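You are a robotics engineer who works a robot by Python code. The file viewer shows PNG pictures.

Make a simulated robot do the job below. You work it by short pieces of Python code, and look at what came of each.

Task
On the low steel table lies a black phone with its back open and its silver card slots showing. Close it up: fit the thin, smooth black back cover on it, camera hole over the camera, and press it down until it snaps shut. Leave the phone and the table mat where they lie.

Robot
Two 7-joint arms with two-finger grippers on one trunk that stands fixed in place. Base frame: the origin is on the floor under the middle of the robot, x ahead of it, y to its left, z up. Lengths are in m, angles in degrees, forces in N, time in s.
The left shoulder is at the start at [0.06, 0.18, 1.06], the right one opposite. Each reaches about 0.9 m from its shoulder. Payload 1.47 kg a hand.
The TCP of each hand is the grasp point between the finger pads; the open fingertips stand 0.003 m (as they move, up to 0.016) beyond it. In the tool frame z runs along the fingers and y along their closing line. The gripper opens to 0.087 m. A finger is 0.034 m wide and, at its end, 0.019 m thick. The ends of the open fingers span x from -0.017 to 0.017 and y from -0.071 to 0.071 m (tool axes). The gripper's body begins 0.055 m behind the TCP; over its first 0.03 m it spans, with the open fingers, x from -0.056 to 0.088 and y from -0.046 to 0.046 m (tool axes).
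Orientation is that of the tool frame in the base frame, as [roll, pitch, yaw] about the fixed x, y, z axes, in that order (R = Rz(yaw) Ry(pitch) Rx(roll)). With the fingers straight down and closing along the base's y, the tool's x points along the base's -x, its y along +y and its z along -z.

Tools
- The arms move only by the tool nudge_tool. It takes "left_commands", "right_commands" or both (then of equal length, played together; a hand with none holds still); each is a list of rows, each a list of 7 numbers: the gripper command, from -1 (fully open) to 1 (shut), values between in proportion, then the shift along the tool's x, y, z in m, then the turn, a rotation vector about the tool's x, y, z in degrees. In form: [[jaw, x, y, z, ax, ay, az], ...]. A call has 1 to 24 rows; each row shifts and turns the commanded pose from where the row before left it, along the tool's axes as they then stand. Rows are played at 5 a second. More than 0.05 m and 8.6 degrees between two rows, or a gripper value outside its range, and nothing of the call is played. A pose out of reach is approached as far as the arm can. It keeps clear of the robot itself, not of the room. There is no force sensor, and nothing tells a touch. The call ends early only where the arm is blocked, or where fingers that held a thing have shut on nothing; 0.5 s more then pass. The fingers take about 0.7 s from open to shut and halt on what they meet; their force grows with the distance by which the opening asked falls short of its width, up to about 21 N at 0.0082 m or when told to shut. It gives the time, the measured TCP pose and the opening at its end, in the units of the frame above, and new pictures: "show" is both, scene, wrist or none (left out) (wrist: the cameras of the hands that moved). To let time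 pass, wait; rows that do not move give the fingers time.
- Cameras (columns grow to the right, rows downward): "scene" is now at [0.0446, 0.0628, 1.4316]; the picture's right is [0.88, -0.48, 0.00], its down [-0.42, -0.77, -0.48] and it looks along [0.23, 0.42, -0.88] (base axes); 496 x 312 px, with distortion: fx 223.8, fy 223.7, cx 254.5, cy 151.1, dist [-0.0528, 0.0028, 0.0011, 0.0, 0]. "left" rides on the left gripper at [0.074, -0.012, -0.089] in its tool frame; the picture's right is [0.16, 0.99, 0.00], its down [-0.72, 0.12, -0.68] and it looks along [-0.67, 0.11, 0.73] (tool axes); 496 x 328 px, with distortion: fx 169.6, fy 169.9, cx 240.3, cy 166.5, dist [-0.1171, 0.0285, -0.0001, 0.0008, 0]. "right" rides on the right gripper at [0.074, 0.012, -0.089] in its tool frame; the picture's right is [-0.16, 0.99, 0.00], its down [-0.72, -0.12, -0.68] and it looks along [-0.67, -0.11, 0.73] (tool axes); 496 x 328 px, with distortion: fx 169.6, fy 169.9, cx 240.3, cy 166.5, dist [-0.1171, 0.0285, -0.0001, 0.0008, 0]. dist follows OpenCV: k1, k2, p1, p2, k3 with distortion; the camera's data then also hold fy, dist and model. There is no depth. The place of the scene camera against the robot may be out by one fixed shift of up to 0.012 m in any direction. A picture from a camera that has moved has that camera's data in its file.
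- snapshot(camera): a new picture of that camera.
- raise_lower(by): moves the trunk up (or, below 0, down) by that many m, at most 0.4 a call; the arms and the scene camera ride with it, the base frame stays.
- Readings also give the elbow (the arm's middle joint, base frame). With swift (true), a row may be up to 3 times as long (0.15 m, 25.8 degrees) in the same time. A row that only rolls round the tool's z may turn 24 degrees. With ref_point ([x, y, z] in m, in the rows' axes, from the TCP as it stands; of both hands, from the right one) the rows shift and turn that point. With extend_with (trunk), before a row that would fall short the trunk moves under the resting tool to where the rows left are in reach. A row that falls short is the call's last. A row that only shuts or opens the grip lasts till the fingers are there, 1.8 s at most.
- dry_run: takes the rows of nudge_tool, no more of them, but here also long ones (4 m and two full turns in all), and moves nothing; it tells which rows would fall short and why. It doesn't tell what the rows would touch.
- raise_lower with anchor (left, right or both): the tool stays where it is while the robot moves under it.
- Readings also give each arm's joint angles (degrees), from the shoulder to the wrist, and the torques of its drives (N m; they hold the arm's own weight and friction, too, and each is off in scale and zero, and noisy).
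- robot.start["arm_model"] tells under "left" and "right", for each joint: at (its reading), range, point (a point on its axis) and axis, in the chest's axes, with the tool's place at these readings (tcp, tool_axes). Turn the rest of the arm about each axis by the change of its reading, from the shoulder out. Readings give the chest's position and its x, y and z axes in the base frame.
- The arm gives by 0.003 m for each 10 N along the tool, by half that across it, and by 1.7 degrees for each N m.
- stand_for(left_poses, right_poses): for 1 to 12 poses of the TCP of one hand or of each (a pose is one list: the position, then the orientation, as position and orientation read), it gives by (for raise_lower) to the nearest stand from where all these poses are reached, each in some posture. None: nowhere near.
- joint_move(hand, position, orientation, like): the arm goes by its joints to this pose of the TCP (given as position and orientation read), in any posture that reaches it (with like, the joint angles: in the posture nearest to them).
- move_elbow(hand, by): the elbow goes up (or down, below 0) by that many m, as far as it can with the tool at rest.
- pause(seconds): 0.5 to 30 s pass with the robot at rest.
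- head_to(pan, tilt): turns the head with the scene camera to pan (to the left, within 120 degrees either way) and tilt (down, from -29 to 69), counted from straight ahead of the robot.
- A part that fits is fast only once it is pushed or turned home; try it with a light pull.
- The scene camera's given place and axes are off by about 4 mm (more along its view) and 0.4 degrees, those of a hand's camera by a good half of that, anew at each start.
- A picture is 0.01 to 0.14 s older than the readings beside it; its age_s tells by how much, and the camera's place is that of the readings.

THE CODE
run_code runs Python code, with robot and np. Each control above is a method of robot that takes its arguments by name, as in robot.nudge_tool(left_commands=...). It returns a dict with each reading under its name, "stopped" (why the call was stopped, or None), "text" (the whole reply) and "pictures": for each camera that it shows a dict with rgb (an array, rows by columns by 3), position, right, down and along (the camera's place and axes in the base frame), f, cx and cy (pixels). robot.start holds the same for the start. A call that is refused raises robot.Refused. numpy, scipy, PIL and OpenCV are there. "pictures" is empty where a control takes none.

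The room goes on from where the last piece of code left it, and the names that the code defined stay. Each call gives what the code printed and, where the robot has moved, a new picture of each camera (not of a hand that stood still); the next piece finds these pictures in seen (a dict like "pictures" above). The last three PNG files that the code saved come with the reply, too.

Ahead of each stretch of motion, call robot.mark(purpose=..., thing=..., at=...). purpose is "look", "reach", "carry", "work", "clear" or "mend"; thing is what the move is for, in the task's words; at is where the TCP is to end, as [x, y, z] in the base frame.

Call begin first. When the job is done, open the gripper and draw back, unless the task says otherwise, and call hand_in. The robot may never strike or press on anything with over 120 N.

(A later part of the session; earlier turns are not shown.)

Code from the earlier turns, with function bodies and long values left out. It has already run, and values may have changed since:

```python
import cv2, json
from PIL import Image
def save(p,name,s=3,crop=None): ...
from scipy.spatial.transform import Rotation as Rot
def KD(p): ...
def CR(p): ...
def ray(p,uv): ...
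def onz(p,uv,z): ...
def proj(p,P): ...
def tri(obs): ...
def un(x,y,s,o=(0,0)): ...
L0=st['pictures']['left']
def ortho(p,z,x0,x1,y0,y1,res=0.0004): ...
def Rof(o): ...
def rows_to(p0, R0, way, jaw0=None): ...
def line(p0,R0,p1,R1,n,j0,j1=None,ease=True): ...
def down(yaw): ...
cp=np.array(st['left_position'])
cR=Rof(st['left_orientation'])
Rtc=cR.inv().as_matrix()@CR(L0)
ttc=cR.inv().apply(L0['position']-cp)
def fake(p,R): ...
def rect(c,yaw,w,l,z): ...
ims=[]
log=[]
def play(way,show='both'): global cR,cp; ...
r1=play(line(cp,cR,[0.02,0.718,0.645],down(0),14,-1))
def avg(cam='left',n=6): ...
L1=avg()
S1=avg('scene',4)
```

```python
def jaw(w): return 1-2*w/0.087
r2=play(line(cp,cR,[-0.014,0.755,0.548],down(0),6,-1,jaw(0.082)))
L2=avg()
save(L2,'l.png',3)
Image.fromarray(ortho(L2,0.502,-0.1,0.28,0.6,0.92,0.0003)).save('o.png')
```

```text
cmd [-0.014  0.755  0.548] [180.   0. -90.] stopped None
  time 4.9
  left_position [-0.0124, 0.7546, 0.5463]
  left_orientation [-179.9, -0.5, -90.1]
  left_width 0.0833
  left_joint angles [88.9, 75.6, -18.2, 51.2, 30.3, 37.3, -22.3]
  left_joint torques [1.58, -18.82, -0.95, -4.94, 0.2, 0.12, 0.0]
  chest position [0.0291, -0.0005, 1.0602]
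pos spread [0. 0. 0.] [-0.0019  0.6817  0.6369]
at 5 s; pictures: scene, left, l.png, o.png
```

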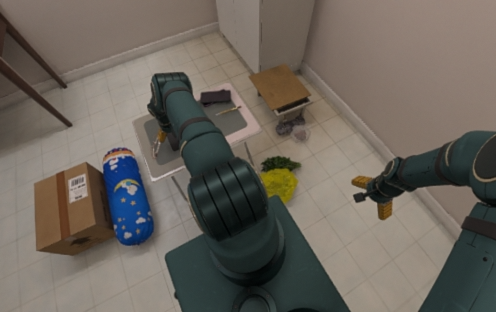

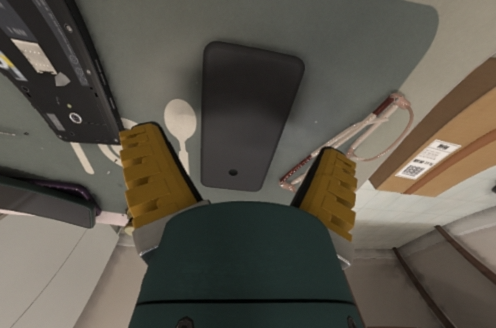

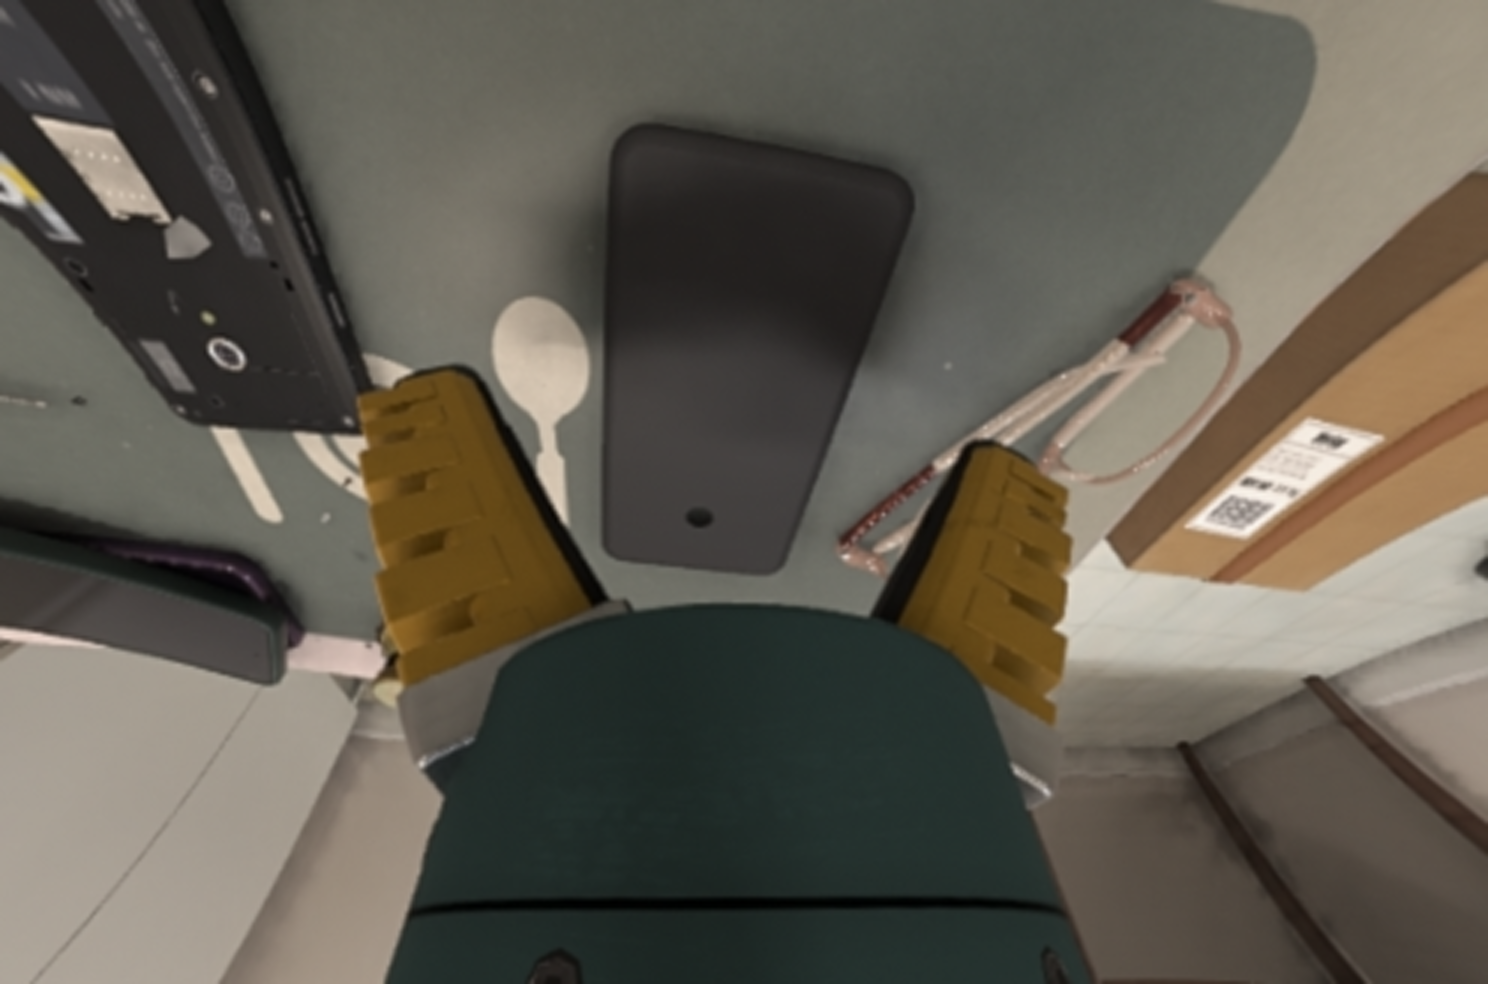

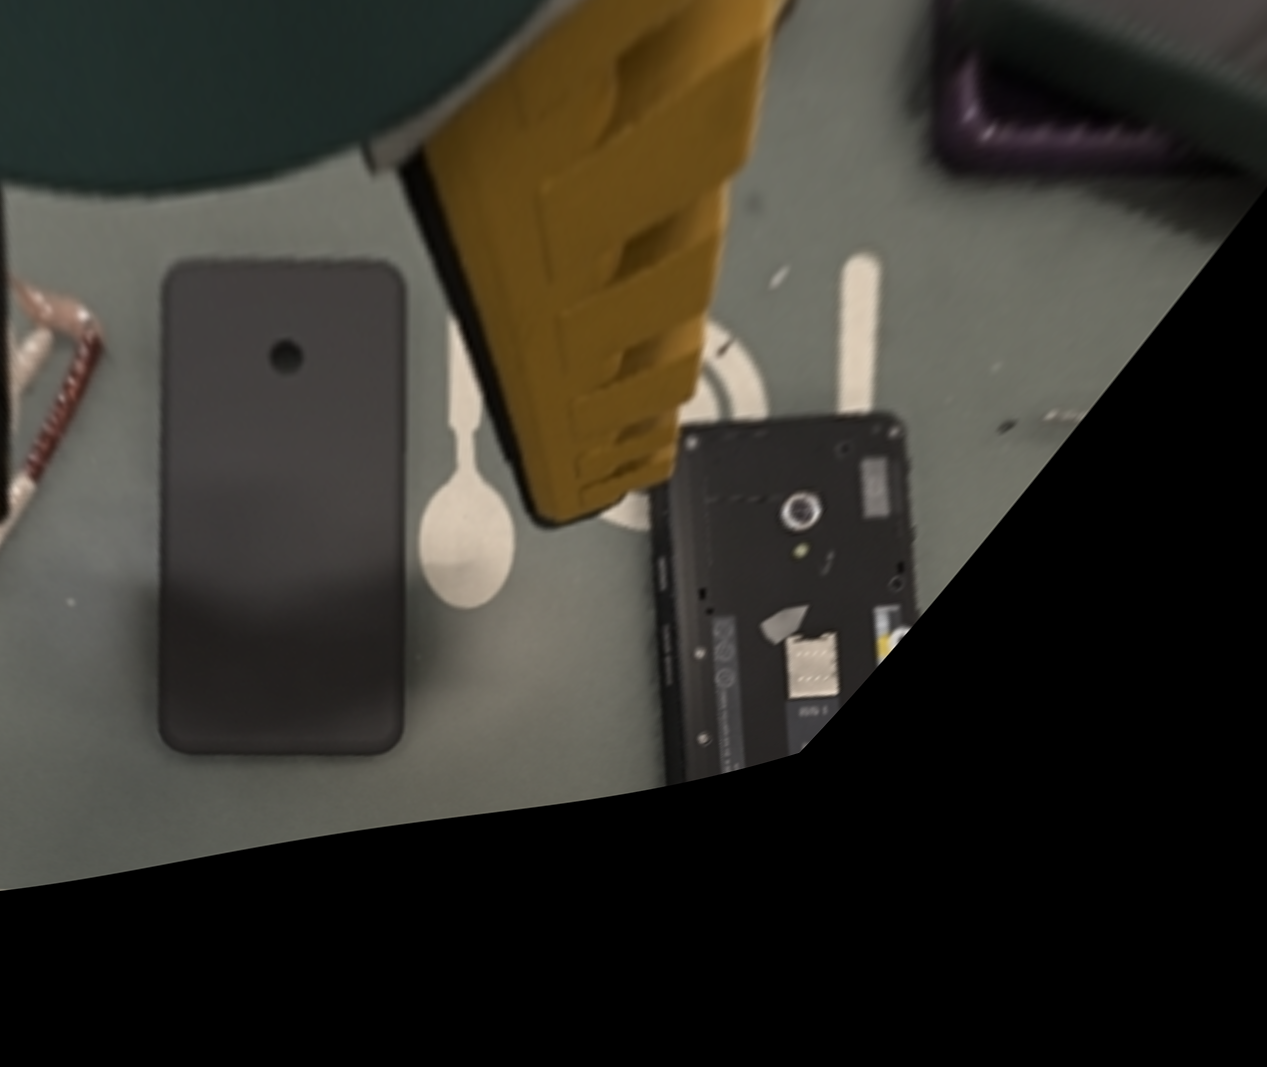

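```python
from scipy.optimize import least_squares
from scipy import ndimage as ndi
def gray(p):
    a=p.get('f32',p['rgb']).astype(np.float32); return a.mean(2)
def o2uv(p,xy): return proj(p,[-0.1+xy[0]*.0003,0.92-xy[1]*.0003,0.502])[0]
def blob(p,uv,sign,r=2.6):
    g=gray(p);u,v=uv;R=int(np.ceil(r))+1
    U,V=np.meshgrid(np.arange(int(round(u))-R,int(round(u))+R+1),np.arange(int(round(v))-R,int(round(v))+R+1))
    m=((U-u)**2+(V-v)**2<=r*r)&(V>=0)&(U>=0);U=U[m];V=V[m];z=g[V,U]
    f=lambda q:np.r_[q[2]+q[3]*np.exp(-((U-q[0])**2+(V-q[1])**2)/(2*q[4]**2))+q[5]*(U-u)+q[6]*(V-v)-z,(q[4]-1)*3,q[5]*2,q[6]*2]
    s=least_squares(f,[u,v,np.median(z),sign*30,1,0,0]); 
    return s.x[:2] if np.linalg.norm(s.x[:2]-uv)<1 else np.array(uv)
V=[L0,L1,L2]
F={'m_ring':(-1,{0:(725,340),1:(727,354),2:(725,348)}),'m_pen':(-1,{0:(1010,417),1:(1012,432),2:(1007,427)}),
'm_a':(-1,{0:(647,180),1:(648,197)}),'m_b':(-1,{0:(634,224),1:(636,241)}),'m_c':(-1,{0:(759,187),2:(754,204)}),
'm_w':(1,{1:(69,605),2:(71,602)}),'t_dot':(-1,{0:(431,914),1:(434,923)}),
'p_flash':(1,{0:(788,541),1:(787,558),2:(801,550)}),'p_s1':(1,{0:(689,641),1:(690,658),2:(700,653)}),'p_s2':(1,{0:(693,728),1:(693,741),2:(703,738)}),
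'p_tl':(1,{0:(682,438),1:(684,453),2:(692,442)}),'p_tr':(1,{0:(878,428),1:(881,443),2:(896,432)}),
'p_bl':(1,{0:(708,891),1:(708,907)}),'p_bm':(1,{0:(779,887),1:(778,903)}),'p_br':(1,{0:(900,880),1:(900,895)}),'p_s3':(1,{0:(900,790),1:(902,804)}),
'p_k':(-1,{1:(691,599),2:(703,594)})}
OBS={n:{i:blob(V[i],o2uv(V[i],xy),s) for i,xy in d.items()} for n,(s,d) in F.items()}
def sample(p,P): 
    uv=proj(p,P); return ndi.map_coordinates(gray(p),[uv[:,1],uv[:,0]],order=3,mode='nearest')
def ell(p,c,z,a,b,sign,angs,w=0.003):
    pts=[]
    for t in angs:
        n=np.array([np.cos(t),np.sin(t)]);q=np.array(c)+n*[a,b]; s=np.linspace(-w,w,61)
        g=sample(p,np.c_[q+s[:,None]*n,np.full(61,z)]);d=np.clip(-sign*np.gradient(g),0,None);d=np.clip(d-d.max()*.5,0,None)
        pts.append(q+n*(s@d/d.sum()))
    pts=np.array(pts)
    s=least_squares(lambda q:(np.hypot((pts[:,0]-q[0])/q[2],(pts[:,1]-q[1])/q[3])-1)*a*1e3,[*c,a,b],loss='soft_l1',f_scale=.2)
    return s.x
o2w=lambda x,y:(-0.1+x*.0003,0.92-y*.0003)
OBS['m_spoon']={};OBS['c_hole']={}
for i,c in enumerate([(466,537),(470,547),(467,544)]):
    e=ell(V[i],o2w(*c),.502,.0145,.0195,1,np.radians(np.arange(130,411,7)));print(e);OBS['m_spoon'][i]=proj(V[i],[e[0],e[1],.502])[0]
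for i,c in enumerate([(283,346),(286,363),(286,356)]):
    e=ell(V[i],o2w(*c),.502,.005,.005,-1,np.radians(np.arange(0,360,15)),.002);print(e);OBS['c_hole'][i]=proj(V[i],[e[0],e[1],.502])[0]
def adj(p,he,d):
    R=CR(p);M=Rot.from_rotvec(d[3:]).as_matrix()@R@Rot.from_rotvec(he[3:]).as_matrix()
    q=dict(p);q.update(position=p['position']+R@Rtc.T@he[:3]+d[:3],right=M[:,0],down=M[:,1],along=M[:,2]);return q
def BA(V,OBS,sp=0.0004,sr=0.08,su=0.15):
    names=list(OBS);X0=np.array([tri([(V[i],uv) for i,uv in OBS[n].items()])[0] for n in names]);nv=len(V)
    def unp(x): return x[:6],x[6:6+6*nv].reshape(nv,6),x[6+6*nv],x[7+6*nv:].reshape(-1,3)
    def f(x):
        he,D,zm,X=unp(x);W=[adj(V[i],he,D[i]) for i in range(nv)]
        r=[he[:3]/.0016,he[3:]/np.radians(.2),(D[:,:3]/sp).ravel(),(D[:,3:]/np.radians(sr)).ravel()]
        for i in range(nv):
            ks=[k for k,n in enumerate(names) if i in OBS[n]]
            if ks: r.append(((proj(W[i],X[ks])-np.array([OBS[names[k]][i] for k in ks]))/su).ravel())
        r.append([(X[k,2]-zm)/.0002 for k,n in enumerate(names) if n[0]=='m'])
        return np.concatenate(r)
    s=least_squares(f,np.r_[np.zeros(6+6*nv),.497,X0.ravel()],x_scale=1e-3,loss='soft_l1',f_scale=2)
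    he,D,zm,X=unp(s.x);sd=np.sqrt(np.diag(np.linalg.inv(s.jac.T@s.jac)))
    W=[adj(V[i],he,D[i]) for i in range(nv)]
    print('he mm',(he[:3]*1e3).round(2),'+-',(sd[:3]*1e3).round(2),'deg',np.degrees(he[3:]).round(2),'zm',round(zm,4),sd[6+6*nv].round(4))
    print((D[:,:3]*1e3).round(2),np.degrees(D[:,3:]).round(2))
    for k,n in enumerate(names): print(n,X[k].round(4),[np.round(proj(W[i],X[k])[0]-uv,2).tolist() for i,uv in OBS[n].items()])
    return he,W,zm,dict(zip(names,X))
he,W,zm,PT=BA(V,OBS)
```

```text
[0.03965865 0.75959652 0.01454543 0.01983373]
[0.04069967 0.75593634 0.01428874 0.01962563]
[0.03982472 0.75728588 0.01422929 0.01953944]
[-0.01508851  0.81589889  0.00484235  0.00506379]
[-0.01414355  0.81114524  0.00462326  0.00512721]
[-0.01422015  0.81295528  0.00487063  0.00500501]
he mm [-0.25 -1.15  0.03] +- [0.64 0.66 1.6 ] deg [-0.27 -0.07 -0.03] zm 0.499 0.002
[[-0.03 -0.04 -0.14]
 [ 0.04  0.25  0.3 ]
 [-0.02 -0.21 -0.14]] [[-0.03  0.01 -0.05]
 [ 0.06 -0.04  0.09]
 [-0.01  0.07 -0.04]]
m_ring [0.1206 0.8188 0.499 ] [[-0.22, 0.03], [0.0, 0.01], [0.06, 0.07]]
m_pen [0.2079 0.7952 0.499 ] [[-0.22, 0.21], [0.05, -0.03], [0.05, 0.03]]
m_a [0.0969 0.8672 0.499 ] [[-0.02, -0.01], [-0.0, 0.02]]
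m_b [0.0931 0.854  0.499 ] [[-0.01, -0.0], [0.0, 0.01]]
m_c [0.1306 0.8646 0.4989] [[0.24, -0.19], [-0.17, -0.04]]
m_w [-0.0796  0.7416  0.499 ] [[-0.08, -0.04], [0.05, 0.03]]
t_dot [0.0313 0.6449 0.4982] [[0.01, -0.02], [-0.01, -0.01]]
p_flash [0.1354 0.7524 0.5076] [[0.1, -0.1], [-0.1, 0.05], [0.01, -0.06]]
p_s1 [0.1068 0.723  0.507 ] [[-0.1, 0.02], [0.07, -0.08], [-0.02, 0.08]]
p_s2 [0.1077 0.6985 0.5069] [[0.19, 0.07], [-0.03, -0.09], [0.02, -0.01]]
p_tl [0.105  0.7843 0.5066] [[0.18, 0.12], [0.03, -0.02], [0.0, -0.08]]
p_tr [0.163 0.787 0.507] [[-0.16, -0.04], [0.03, 0.09], [-0.01, 0.01]]
p_bl [0.1119 0.65   0.5073] [[0.0, -0.0], [-0.0, -0.0]]
p_bm [0.132  0.651  0.5084] [[0.02, -0.1], [-0.05, 0.01]]
p_br [0.1696 0.6532 0.5059] [[0.0, -0.1], [-0.04, 0.02]]
p_s3 [0.1713 0.6808 0.5037] [[-0.0, 0.07], [0.04, -0.01]]
p_k [0.107  0.7403 0.5077] [[-0.01, 0.13], [0.0, -0.07]]
m_spoon [0.042  0.7597 0.4989] [[-0.02, -0.0], [0.12, 0.01], [-0.07, 0.02]]
c_hole [-0.0131  0.8136  0.5025] [[-0.04, 0.01], [0.0, 0.05], [0.02, -0.0]]
at 5 s; pictures: none, as the robot has not moved
```

```python
def toolcam(p,he):
    M=Rtc@Rot.from_rotvec(he[3:]).as_matrix();d=dict(p);d.update(position=ttc+he[:3],right=M[:,0],down=M[:,1],along=M[:,2]);return d
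def planeview(p,o,ex,ey,nx,ny,res):
    X,Y=np.meshgrid(np.arange(nx)*res,np.arange(ny)*res)
    P=np.array(o)+X.reshape(-1,1)*np.array(ex)+Y.reshape(-1,1)*np.array(ey)
    uv=proj(p,P).astype(np.float32)
    return cv2.remap(p['rgb'],uv[:,0].reshape(X.shape),uv[:,1].reshape(X.shape),cv2.INTER_CUBIC)
def gam(im,g=.6): return (255*(im/255.)**g).astype(np.uint8)
rows_=[]
for p,wd in [(L1,.0869),(L2,.0833)]:
    t=toolcam(p,he);row=[]
    for sg,cr in [(-1,(105,110,215,215)),(1,(270,110,380,215))]:
        s=6;im=cv2.resize(gam(p['rgb'][cr[1]:cr[3],cr[0]:cr[2]]),None,fx=s,fy=s,interpolation=cv2.INTER_CUBIC)
        pts=np.array([[.017,sg*wd/2,-.04],[.017,sg*wd/2,.003],[-.017,sg*wd/2,.003],[-.017,sg*wd/2,-.02]])
        for P in (pts,np.array([[.017,sg*wd/2,.003],[.017,sg*(wd/2+.019),.003]])):
            cv2.polylines(im,[((proj(t,P)-cr[:2]+.5)*s).astype(np.int32)],False,(255,0,0),1)
        row.append(im)
    rows_.append(np.hstack(row))
Image.fromarray(np.vstack(rows_)).save('a.png')
save(gam(S1['rgb']),'b.png',14,(340,160,420,230))
save(gam(L2['rgb']),'c.png',7,(0,0,170,170))
```

```text
at 5 s; pictures: a.png, b.png, c.png
```

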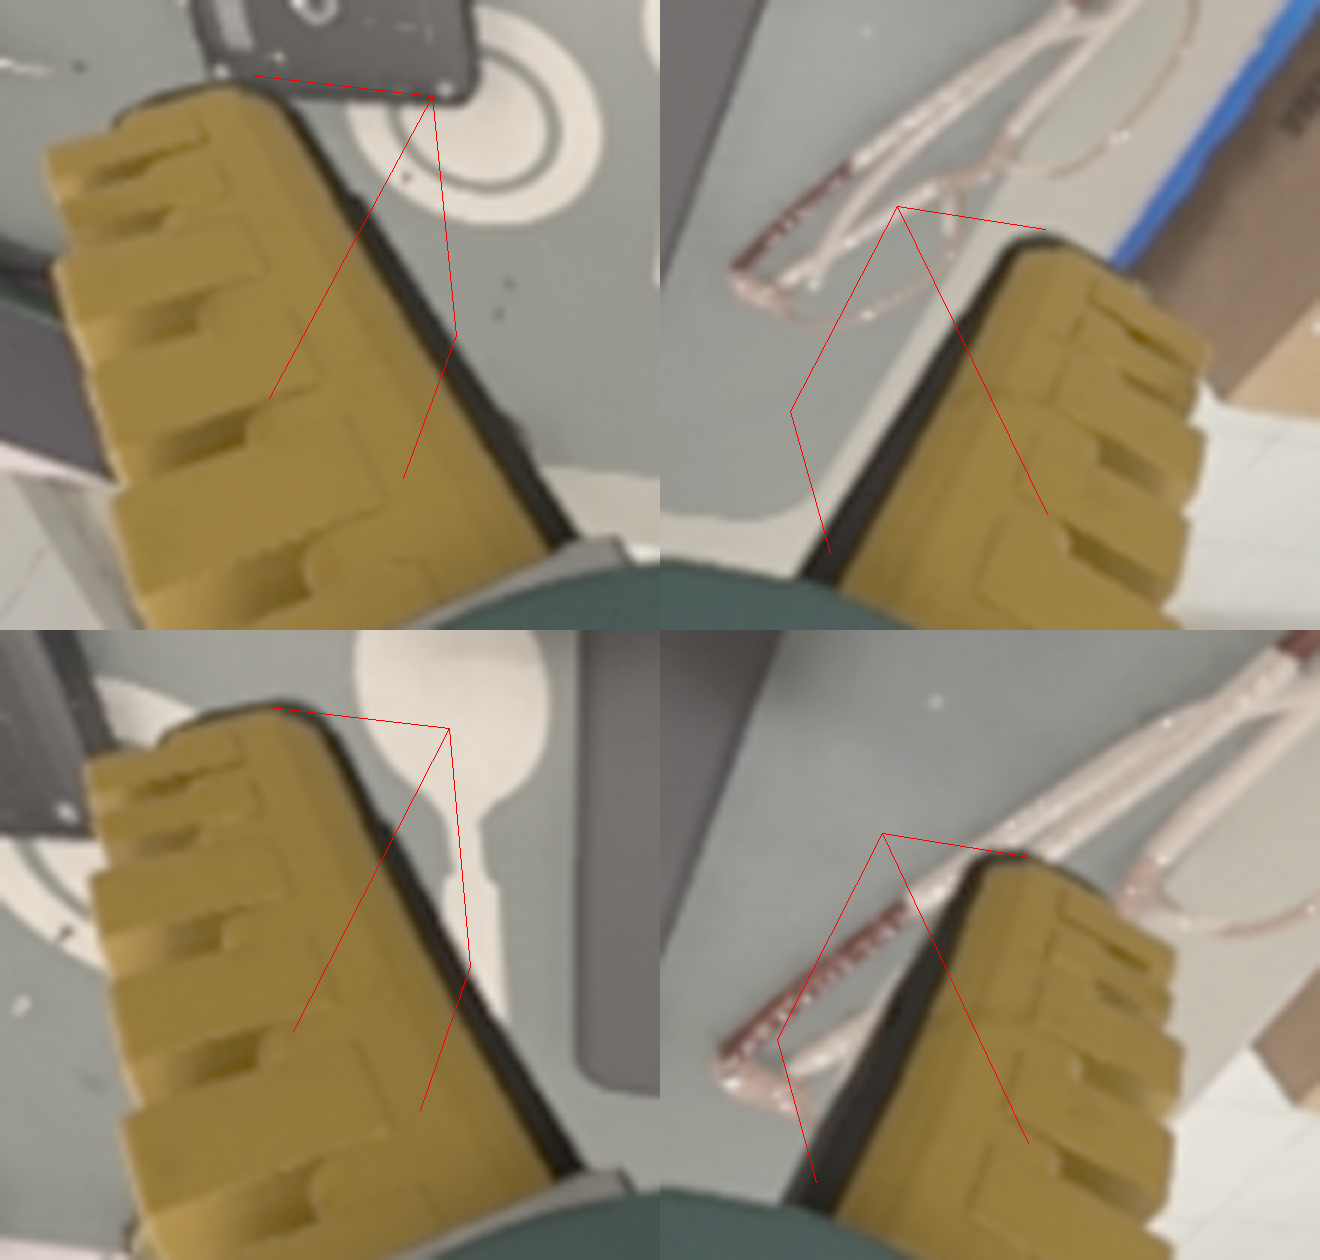

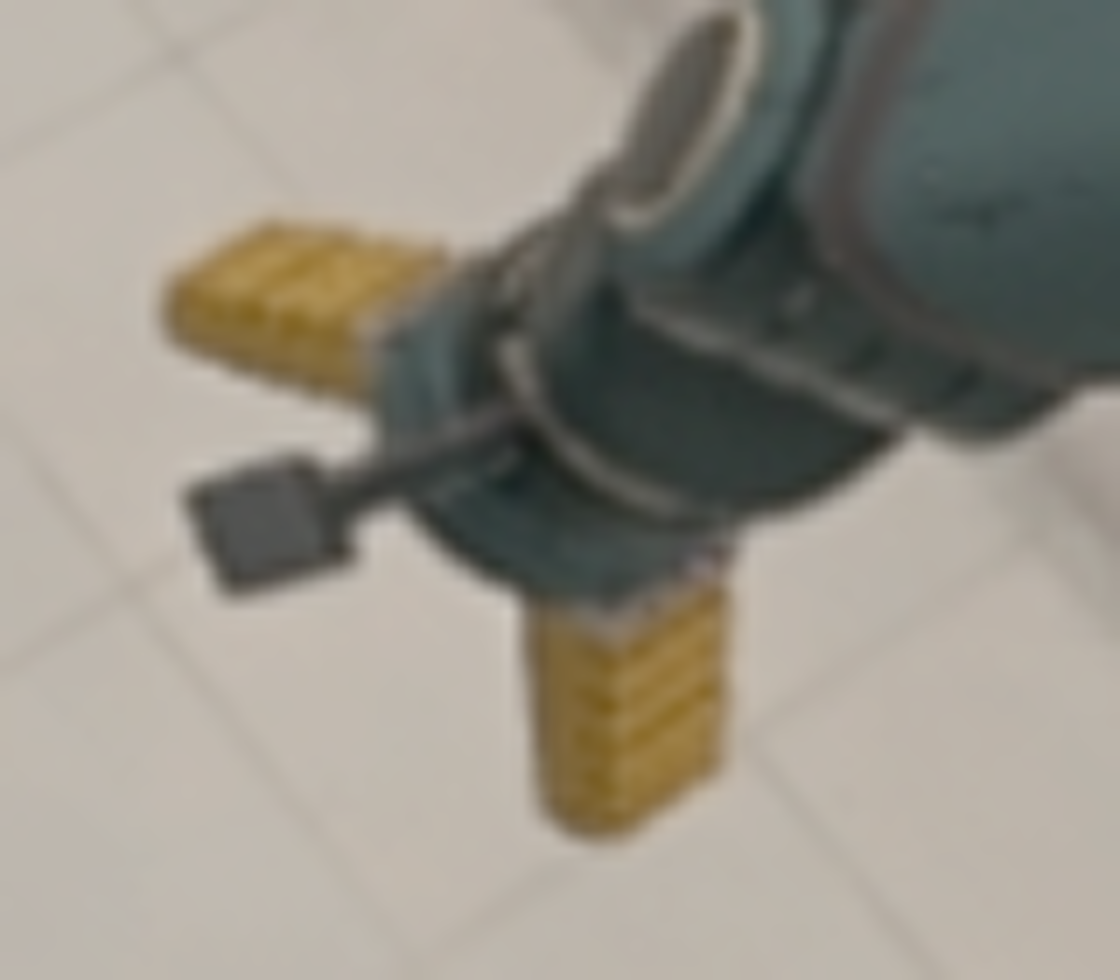

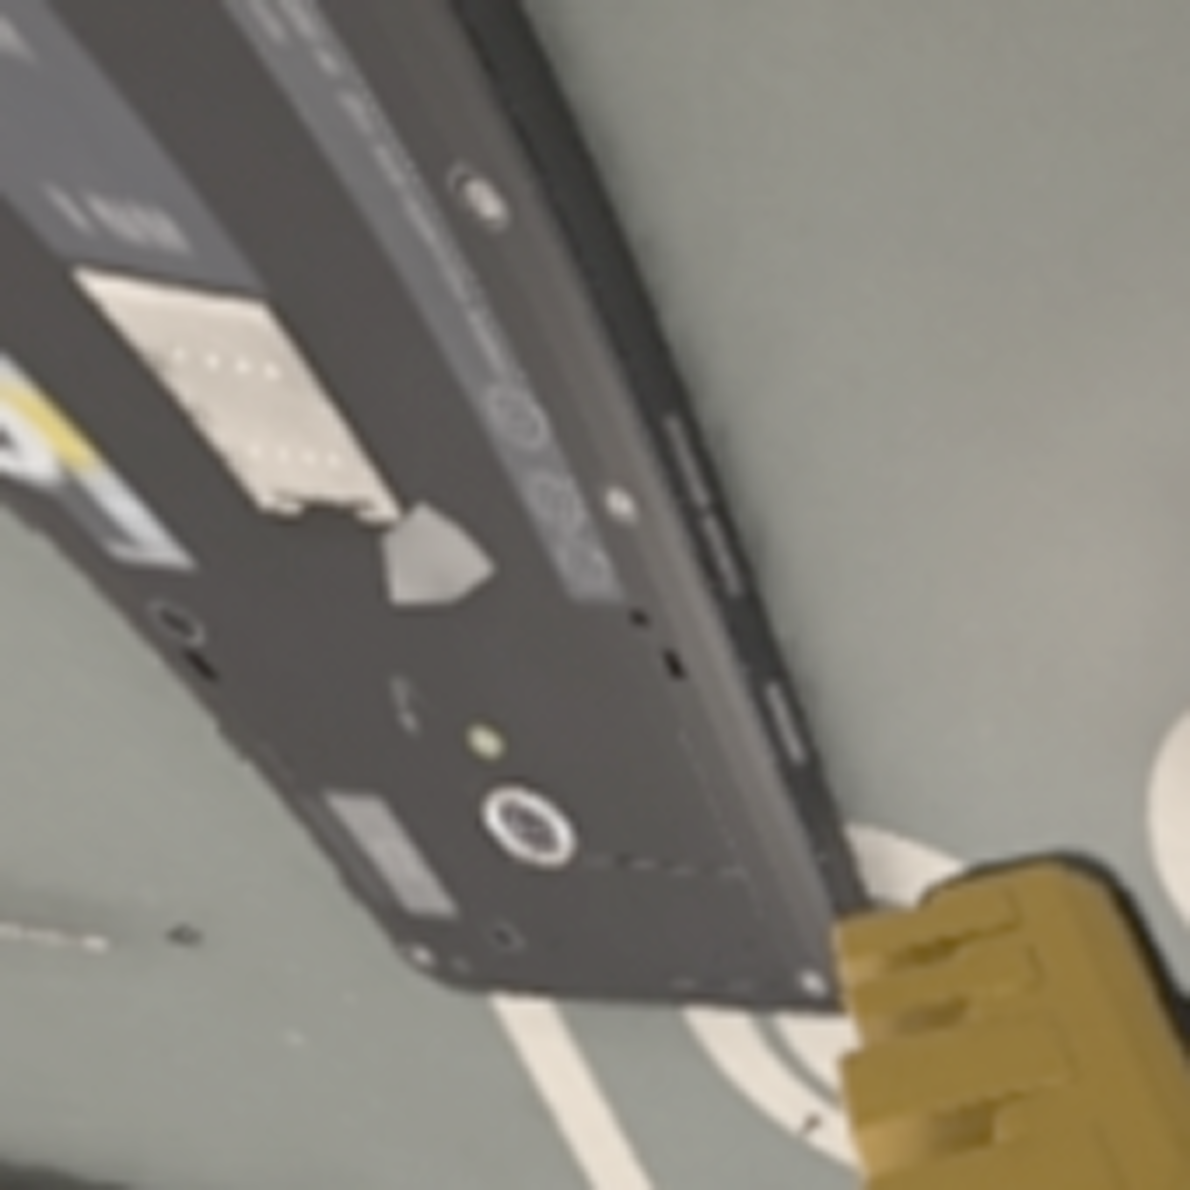

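```python
def fingerview(p,x=.017,res=.000125):
    t=toolcam(p,he)
    im=gam(planeview(t,[x,-.08,-.055],[0,1,0],[0,0,1],int(.16/res),int(.078/res),res)).copy()
    raw=im.copy()
    for y in np.arange(-.08,.081,.01):
        c=int(round((y+.08)/res));cv2.line(im,(c,0),(c,im.shape[0]),(255,0,0) if abs(y)<1e-6 else (0,120,255),1);cv2.putText(im,'%d'%round(y*1e3),(c+2,12),0,.4,(255,255,255))
    for z in np.arange(-.05,.021,.01):
        c=int(round((z+.055)/res));cv2.line(im,(0,c),(im.shape[1],c),(255,0,0) if abs(z)<1e-6 else (0,120,255),1);cv2.putText(im,'%d'%round(z*1e3),(2,c-2),0,.4,(255,255,255))
    return cv2.addWeighted(im,.5,raw,.5,0),raw
a,ra=fingerview(L1);b,rb=fingerview(L2)
Image.fromarray(np.vstack([a,b])).save('a.png')
def fingerrot(ra,rb,init=0,res=.000125):
    for sg in (-1,1):
        hsv=cv2.cvtColor(ra,cv2.COLOR_RGB2HSV);m=((hsv[...,0]>16)&(hsv[...,0]<26)&(hsv[...,1]>110)).astype(np.uint8)
        if sg<0:m[:,640:]=0
        else:m[:,:640]=0
        m[:130]=0;m=cv2.dilate(m,np.ones((9,9)))
        ft=lambda r:(r[...,0].astype(np.float32)-r[...,2])
        Wm=np.eye(2,3,dtype=np.float32);Wm=cv2.getRotationMatrix2D((640+sg*130,-40),-sg*init,1).astype(np.float32)
        cc,Wm=cv2.findTransformECC(ft(ra),ft(rb),Wm,cv2.MOTION_EUCLIDEAN,(3,200,1e-7),cv2.warpAffine(m,Wm,m.shape[::-1]),5)
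        c=np.linalg.solve(np.eye(2)-Wm[:,:2],Wm[:,2]);print(sg,cc,np.degrees(np.arctan2(Wm[1,0],Wm[0,0])),c*res+[-.08,-.055])
fingerrot(ra,rb,2.5)
```

```text
-1 0.9907103396489154 -3.8470287 [-0.02780386 -0.04930811]
1 0.9790695659304922 4.005086 [ 0.02997794 -0.0489722 ]
at 5 s; pictures: a.png
```

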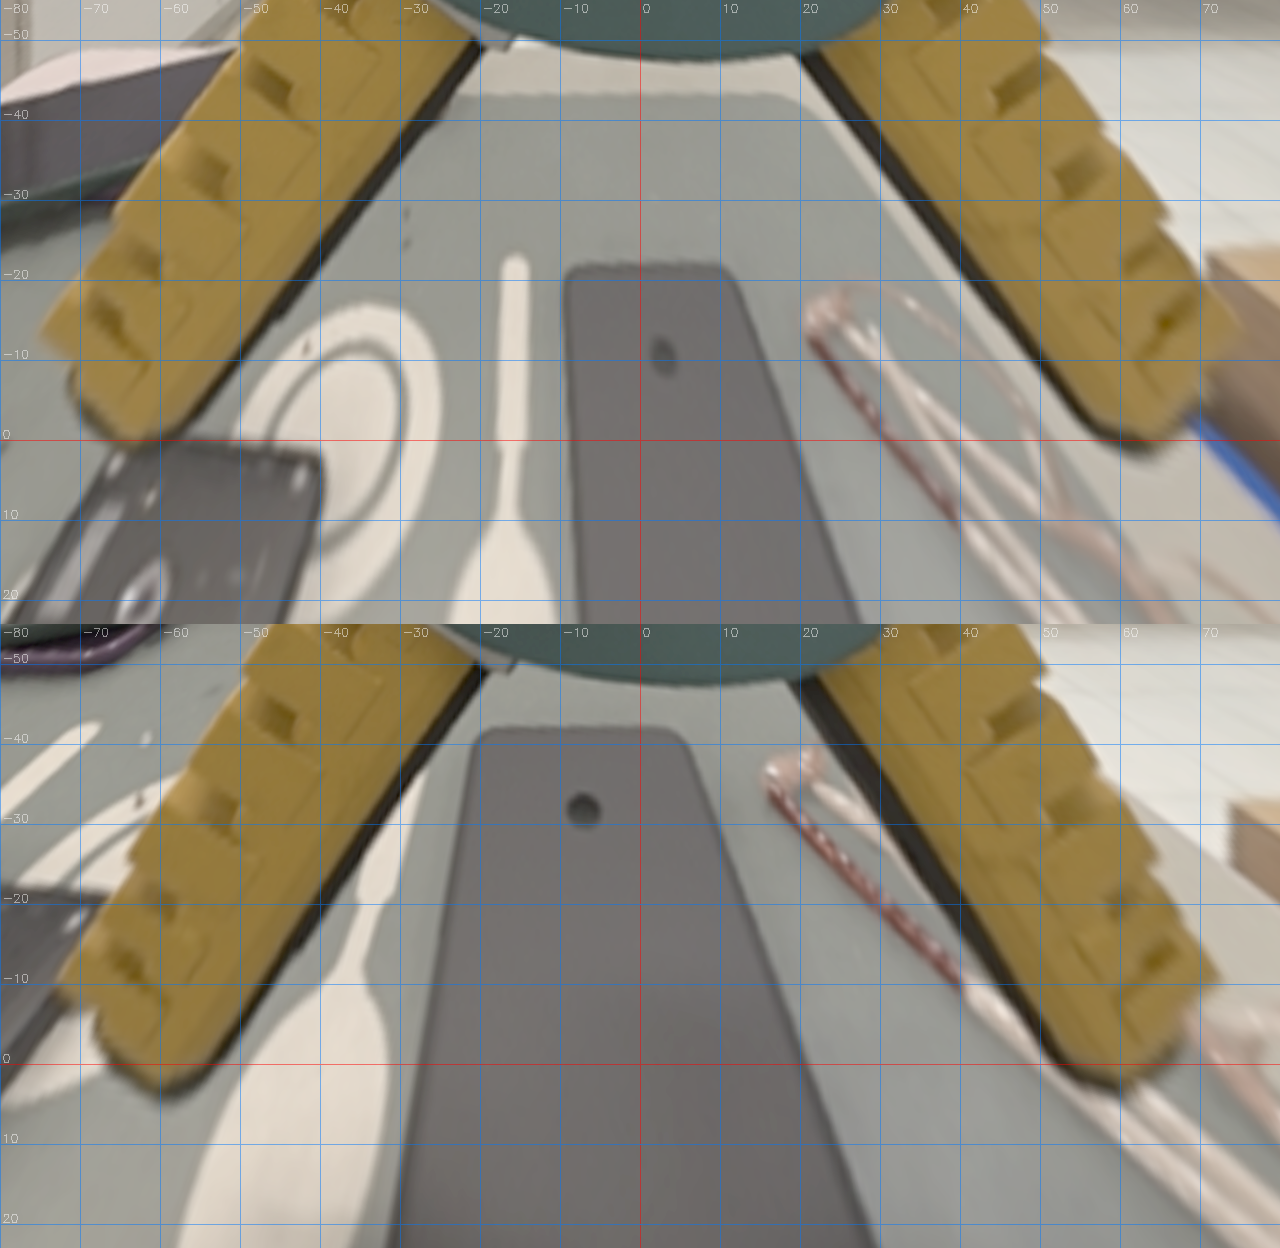

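```python
def R2(y): a=np.radians(y);return np.array([[np.cos(a),-np.sin(a)],[np.sin(a),np.cos(a)]])
def edge1(p,q,n,z,w=.003):
    s=np.linspace(-w,w,81);P=np.c_[q+s[:,None]*n,np.full(len(s),z)];uv=proj(p,P)
    if uv.min()<0.5 or uv[:,0].max()>494: return None
    c=p['rgb'][uv[:,1].round().astype(int),uv[:,0].round().astype(int)].astype(float)
    if ((c[:,0]-c[:,2])/(c[:,0]+1)).max()>.5 or ((c[:,1]-c[:,0])/(c[:,1]+1)).max()>.25: return None
    g=sample(p,P);d=np.clip(np.gradient(g),0,None)
    if d.max()<=0: return None
    k=d.argmax();lab,_=ndi.label(d>d.max()*.5);d=np.clip(d-d.max()*.5,0,None)*(lab==lab[k])
    return s@d/d.sum()
def outline(p,c,yaw,wd,ln,z,w=.003,verb=True):
    M=R2(yaw);out={}
    for nm,n,h,half in [('L',(-1,0),wd/2,ln/2),('R',(1,0),wd/2,ln/2),('N',(0,-1),ln/2,wd/2),('F',(0,1),ln/2,wd/2)]:
        n=np.array(n,float);t=np.array([-n[1],n[0]]);ts=np.arange(-half+.013,half-.0129,.002);E=[]
        for tt in ts:
            e=edge1(p,np.array(c)+M@(n*h+t*tt),M@n,z,w)
            if e is not None:E.append((tt,e))
        if len(E)<5: continue
        E=np.array(E);s=least_squares(lambda q:(q[0]+q[1]*E[:,0]-E[:,1])*1e3,[0,0],loss='soft_l1',f_scale=.1)
        out[nm]=((h+s.x[0])*n.sum(),yaw-np.degrees(s.x[1]),len(E),np.median(abs(s.fun)))
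    if verb:
        print('  '.join('%s %.2f (%.2f°,n%d,e%.2f)'%(k,v[0]*1e3,*v[1:]) for k,v in out.items()),end=' | ')
        for a,b in ('LR','NF'):
            if a in out and b in out: print('mid %.2f size %.2f'%((out[a][0]+out[b][0])*500,(out[b][0]-out[a][0])*1e3),end=' ')
        print()
    return out
for z in (.500,.502):
    print('cover',z)
    for p in W: outline(p,[-0.0135,0.768],-0.4,.073,.148,z)
for z in (.502,.504):
    print('phone',z)
    for p in W: outline(p,[0.1373,0.7187],3.2,.072,.147,z)
for p in W: print(ell(p,(0.1347,0.7637),.5077,.0058,.0058,1,np.radians(np.arange(0,360,15)),.002))
```

```text
cover 0.5
L -38.16 (-0.28°,n60,e0.06)  R 36.38 (-0.18°,n62,e0.07)  N -73.81 (-0.30°,n24,e0.09)  F 76.68 (-0.47°,n24,e0.03) | mid -0.89 size 74.54 mid 1.43 size 150.49 
L -38.33 (-0.34°,n62,e0.09)  R 36.43 (-0.39°,n62,e0.12)  N -73.77 (-0.58°,n24,e0.07)  F 76.60 (-0.35°,n24,e0.10) | mid -0.95 size 74.76 mid 1.42 size 150.37 
L -38.51 (-0.39°,n62,e0.06)  R 36.64 (-0.46°,n62,e0.07)  N -73.69 (-0.37°,n24,e0.06)  F 76.85 (-0.34°,n24,e0.02) | mid -0.94 size 75.15 mid 1.58 size 150.54 
cover 0.502
L -37.85 (-0.28°,n60,e0.06)  R 36.21 (-0.17°,n62,e0.07)  N -74.61 (-0.30°,n24,e0.07)  F 75.74 (-0.37°,n24,e0.05) | mid -0.82 size 74.06 mid 0.56 size 150.36 
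L -37.62 (-0.35°,n62,e0.08)  R 36.54 (-0.41°,n62,e0.13)  N -74.19 (-0.58°,n24,e0.09)  F 75.72 (-0.51°,n24,e0.21) | mid -0.54 size 74.15 mid 0.77 size 149.90 
L -37.76 (-0.39°,n62,e0.08)  R 36.30 (-0.46°,n62,e0.07)  N -73.87 (-0.36°,n24,e0.05)  F 75.88 (-0.25°,n24,e0.15) | mid -0.73 size 74.06 mid 1.01 size 149.75 
phone 0.502
L -37.04 (3.44°,n61,e0.15)  R 36.68 (3.99°,n61,e0.37)  N -72.10 (3.37°,n24,e0.10)  F 75.78 (3.38°,n24,e0.07) | mid -0.18 size 73.72 mid 1.84 size 147.88 
L -36.99 (3.21°,n61,e0.13)  R 36.90 (3.50°,n61,e0.12)  N -71.50 (3.52°,n5,e0.05)  F 75.89 (3.84°,n21,e0.07) | mid -0.04 size 73.89 mid 2.19 size 147.39 
L -38.55 (3.11°,n44,e0.09)  R 38.79 (3.13°,n24,e0.03)  F 76.24 (3.28°,n24,e0.05) | mid 0.12 size 77.34 
phone 0.504
L -37.71 (3.36°,n61,e0.16)  R 35.53 (3.92°,n61,e0.41)  N -72.53 (3.40°,n24,e0.12)  F 75.00 (3.49°,n24,e0.10) | mid -1.09 size 73.24 mid 1.24 size 147.53 
L -37.61 (3.22°,n61,e0.10)  R 35.66 (3.48°,n61,e0.14)  F 75.06 (4.06°,n20,e0.12) | mid -0.98 size 73.27 
L -36.16 (6.21°,n44,e0.34)  R 36.95 (3.10°,n22,e0.18)  F 75.39 (3.42°,n24,e0.07) | mid 0.40 size 73.11 
[0.13530558 0.7641378  0.00575738 0.00589209]
[0.13516414 0.76391818 0.0054265  0.0057255 ]
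[0.13553214 0.7636835  0.00537315 0.00520534]
at 5 s; pictures: none, as the robot has not moved
```

```python
robot.mark(purpose='reach',thing='back cover',at=[-0.0142,0.767,0.512])
r3=play(line(cp,cR,[-0.015,0.767,0.523],down(-0.35),4,jaw(0.082),jaw(0.069)))
L3=avg()
c,rc=fingerview(L3)
Image.fromarray(np.vstack([a,c])).save('a.png') if isinstance(a,np.ndarray) else Image.fromarray(np.vstack([fingerview(L1)[0],c])).save('a.png')
save(L3,'l.png',3)
try: fingerrot(ra,rc,14)
except Exception as e: print(e)
```

```text
cmd [-0.015  0.767  0.523] [-180.      0.    -90.35] stopped None
  time 6.1
  left_position [-0.0153, 0.7673, 0.5231]
  left_orientation [179.8, -0.2, -90.1]
  left_width 0.0702
  left_joint angles [90.2, 83.2, -19.7, 38.0, 29.4, 42.1, -18.4]
  left_joint torques [1.59, -18.69, -0.76, -5.13, 0.17, 0.06, 0.01]
  chest position [0.0291, -0.0006, 1.0602]
pos spread [0. 0. 0.] [-0.0036  0.6946  0.6116]
-1 0.9912724179349016 -16.685781 [-0.02736624 -0.04832749]
1 0.9851574377413436 16.696444 [ 0.02862829 -0.0490984 ]
at 6 s; pictures: scene, left, a.png, l.png
```

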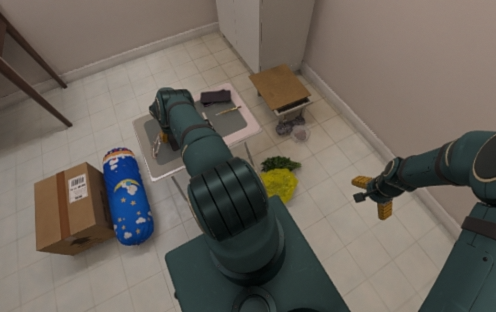

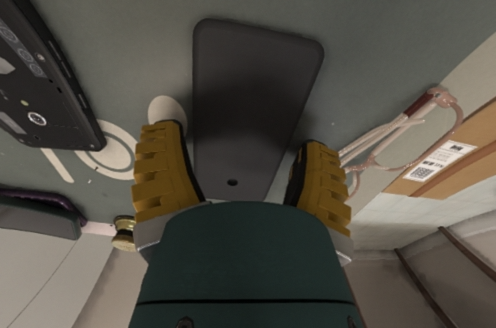

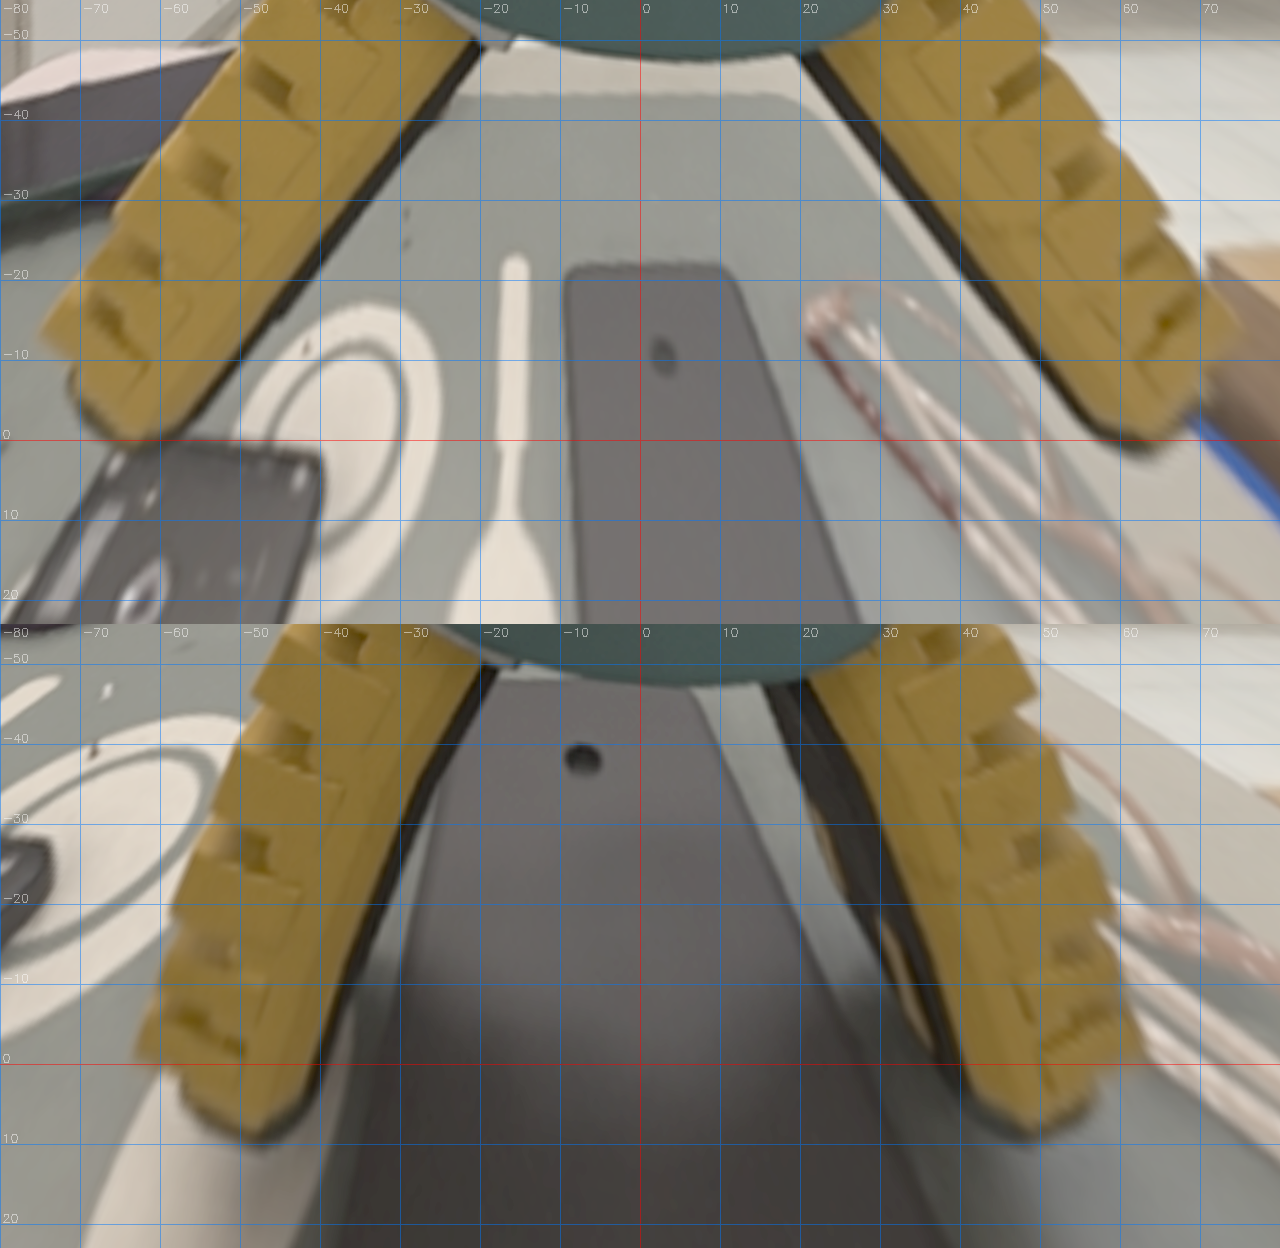

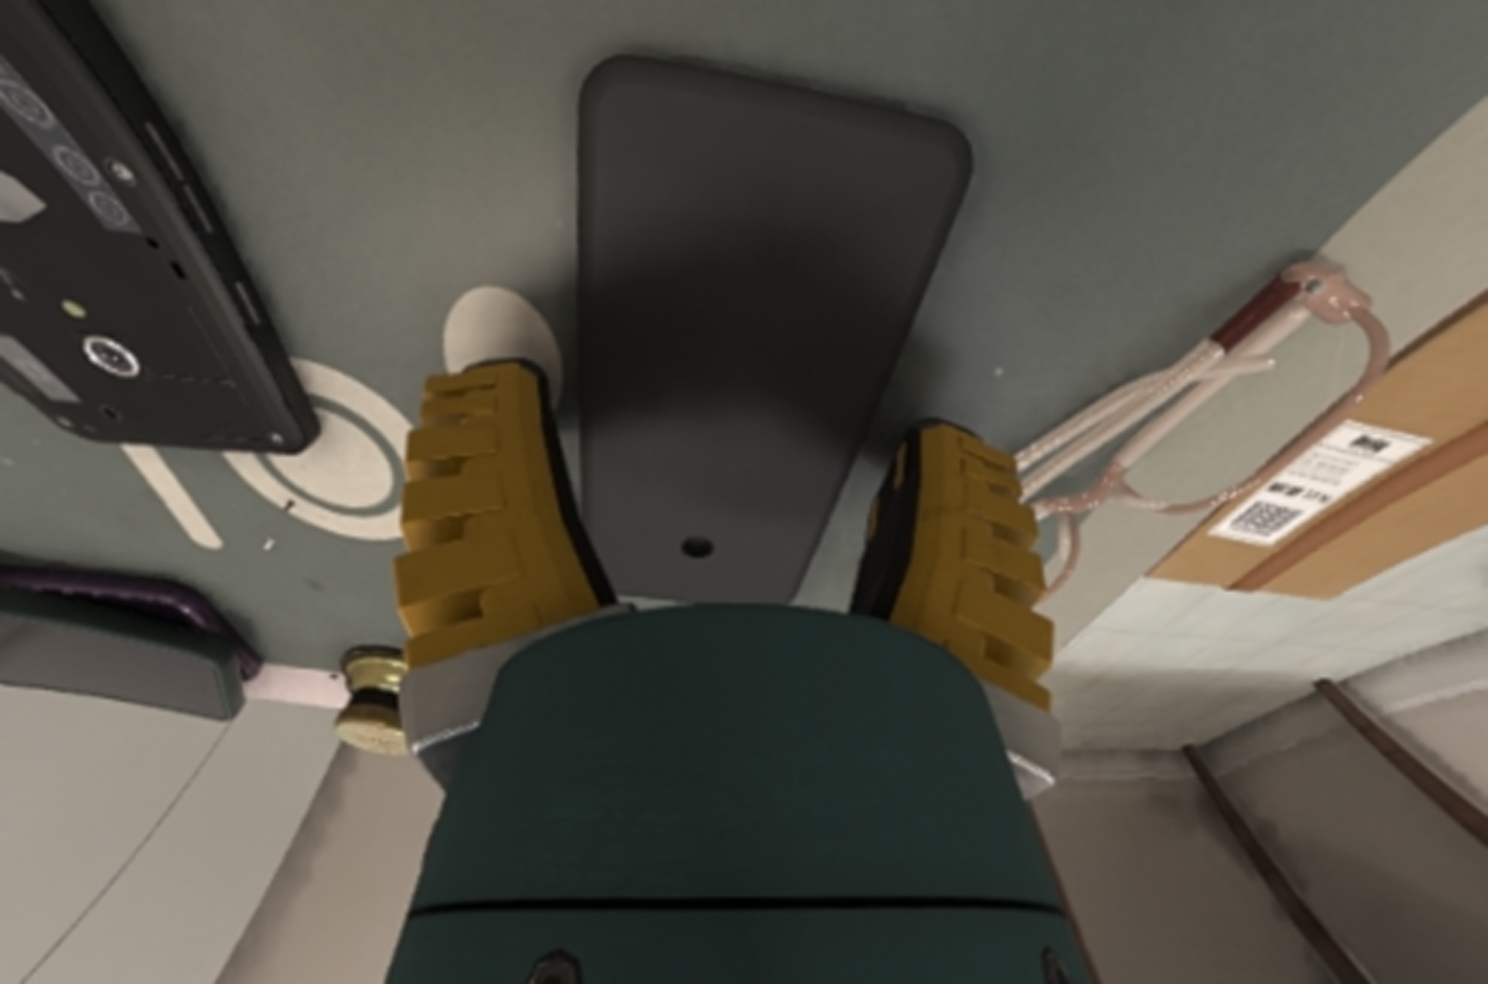

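```python
Z6=np.zeros(6)
def addview(p,names,hole=False):
    V.append(p);i=len(V)-1;q=adj(p,he,Z6)
    for n in names:
        uv=proj(q,PT[n])[0];sg=F[n][0];g=ndi.gaussian_filter(gray(p),.8)-ndi.gaussian_filter(gray(p),2.5)
        u,v=uv.round().astype(int);sub=sg*g[v-2:v+3,u-2:u+3];dv,du=np.unravel_index(sub.argmax(),sub.shape)
        OBS[n][i]=blob(p,np.array([u+du-2,v+dv-2.]),sg,4 if n in('p_flash','p_s1') else 2.8);print(n,(OBS[n][i]-uv).round(2))
    if hole:
        e=ell(q,PT['c_hole'][:2],.5025,.005,.005,-1,np.radians(np.arange(0,360,15)),.002);OBS['c_hole'][i]=proj(q,[e[0],e[1],.5025])[0]
addview(L3,['m_ring','m_w','m_c','p_flash','p_s1','p_tl','p_tr','p_k'],True)
he,W,zm,PT=BA(V,OBS)
for p in W: outline(p,[-0.0142,0.769],-0.37,.074,.150,.5015)
```

```text
m_ring [ 1.83 -2.21]
m_w [0.58 2.43]
m_c [-0.27  1.57]
p_flash [-1.87  1.78]
p_s1 [-0.93  1.91]
p_tl [-0.2   2.63]
p_tr [0.15 1.73]
p_k [0.05 2.15]
he mm [ 0.17 -1.33  0.  ] +- [0.63 0.65 1.6 ] deg [-0.31 -0.01  0.  ] zm 0.4991 0.0019
[[-0.04 -0.03 -0.21]
 [-0.1   0.46  0.47]
 [-0.1   0.08  0.41]
 [ 0.25 -0.54 -0.81]] [[-0.03  0.03 -0.08]
 [ 0.11 -0.02  0.07]
 [-0.01  0.1  -0.03]
 [-0.01 -0.02  0.04]]
m_ring [0.1203 0.819  0.4989] [[-0.28, -0.09], [0.11, -0.06], [0.48, -0.1], [-1.3, 3.52]]
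m_pen [0.2077 0.7953 0.4992] [[-0.28, 0.2], [-0.03, -0.03], [0.11, 0.01]]
m_a [0.0967 0.8676 0.4991] [[-0.02, -0.02], [-0.01, 0.03]]
m_b [0.0929 0.8543 0.4991] [[-0.01, -0.01], [-0.0, 0.02]]
m_c [0.1308 0.8651 0.4991] [[0.21, -0.01], [-0.31, 0.04], [0.17, -0.17]]
m_w [-0.0802  0.742   0.4991] [[-0.03, 0.01], [-0.01, 0.19], [0.02, -0.15]]
t_dot [0.031  0.645  0.4986] [[0.0, -0.0], [-0.0, -0.0]]
p_flash [0.1343 0.7517 0.5094] [[0.15, -0.17], [0.01, 0.01], [-0.54, -0.1], [0.12, 0.04]]
p_s1 [0.1061 0.7227 0.5083] [[-0.07, -0.0], [0.16, -0.1], [-0.18, -0.01], [0.05, 0.06]]
p_s2 [0.1072 0.6984 0.5078] [[0.21, 0.09], [-0.03, -0.09], [0.03, -0.02]]
p_tl [0.1044 0.784  0.5077] [[0.27, 0.13], [0.09, 0.09], [-0.03, 0.16], [-0.01, -0.52]]
p_tr [0.1629 0.7871 0.5073] [[-0.21, -0.03], [-0.03, 0.11], [0.15, 0.02], [-0.07, -0.0]]
p_bl [0.1115 0.6501 0.5077] [[-0.0, 0.0], [0.0, 0.0]]
p_bm [0.1316 0.6511 0.5088] [[0.02, -0.1], [-0.05, 0.0]]
p_br [0.1691 0.6533 0.5063] [[0.01, -0.12], [-0.05, 0.02]]
p_s3 [0.1707 0.6809 0.5042] [[-0.0, 0.05], [0.02, -0.01]]
p_k [0.1067 0.7403 0.5081] [[-0.07, 0.13], [0.13, -0.03], [-0.06, -0.03]]
m_spoon [0.0419 0.7599 0.4991] [[-0.07, 0.06], [0.03, -0.01], [0.02, 0.03]]
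c_hole [-0.0133  0.8141  0.5023] [[-0.01, 0.01], [-0.06, 0.03], [0.05, -0.12], [0.0, 0.09]]
L -37.53 (-0.30°,n58,e0.06)  R 36.70 (-0.20°,n63,e0.07)  N -75.14 (-0.38°,n25,e0.07)  F 75.69 (-0.28°,n25,e0.07) | mid -0.42 size 74.24 mid 0.28 size 150.83 
L -37.56 (-0.32°,n63,e0.11)  R 36.91 (-0.42°,n63,e0.14)  N -74.90 (-0.67°,n25,e0.09)  F 75.78 (-0.54°,n25,e0.28) | mid -0.32 size 74.48 mid 0.44 size 150.68 
L -37.71 (-0.34°,n63,e0.04)  R 37.00 (-0.43°,n63,e0.07)  N -74.81 (-0.29°,n25,e0.05)  F 76.35 (-0.44°,n25,e0.18) | mid -0.35 size 74.71 mid 0.77 size 151.16 
L -37.95 (-0.25°,n63,e0.05)  R 37.01 (-0.34°,n54,e0.10)  N -74.78 (0.75°,n25,e0.58)  F 74.52 (7.66°,n22,e1.09) | mid -0.47 size 74.97 mid -0.13 size 149.29
at 6 s; pictures: none, as the robot has not moved
```

```python
del OBS['m_ring'][3]
tp=[-0.0146,0.7675,0.5118];tR=down(-0.4)
w=line(cp,cR,tp,tR,3,jaw(0.069))+[(tp,tR,jaw(0.069)),(tp,tR,jaw(0.065)),(tp,tR,jaw(0.0615)),(tp,tR,jaw(0.058))]
r4=play(w)
L4=avg()
Image.fromarray(np.vstack([c,fingerview(L4)[0]])).save('a.png')
save(L4,'l.png',3)
```

```text
cmd [-0.0146  0.7675  0.5118] [180.    0.  -90.4] stopped None
  time 8.1
  left_position [-0.0149, 0.7678, 0.5128]
  left_orientation [-180.0, 0.2, -90.6]
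  left_width 0.0619
  left_joint angles [90.7, 85.6, -20.0, 34.1, 29.1, 43.1, -17.8]
  left_joint torques [1.65, -16.35, -0.55, -5.1, 0.22, -0.28, -0.03]
  chest position [0.0299, -0.0013, 1.0611]
pos spread [0. 0. 0.] [-0.0032  0.6939  0.603 ]
at 8 s; pictures: scene, left, a.png, l.png
```

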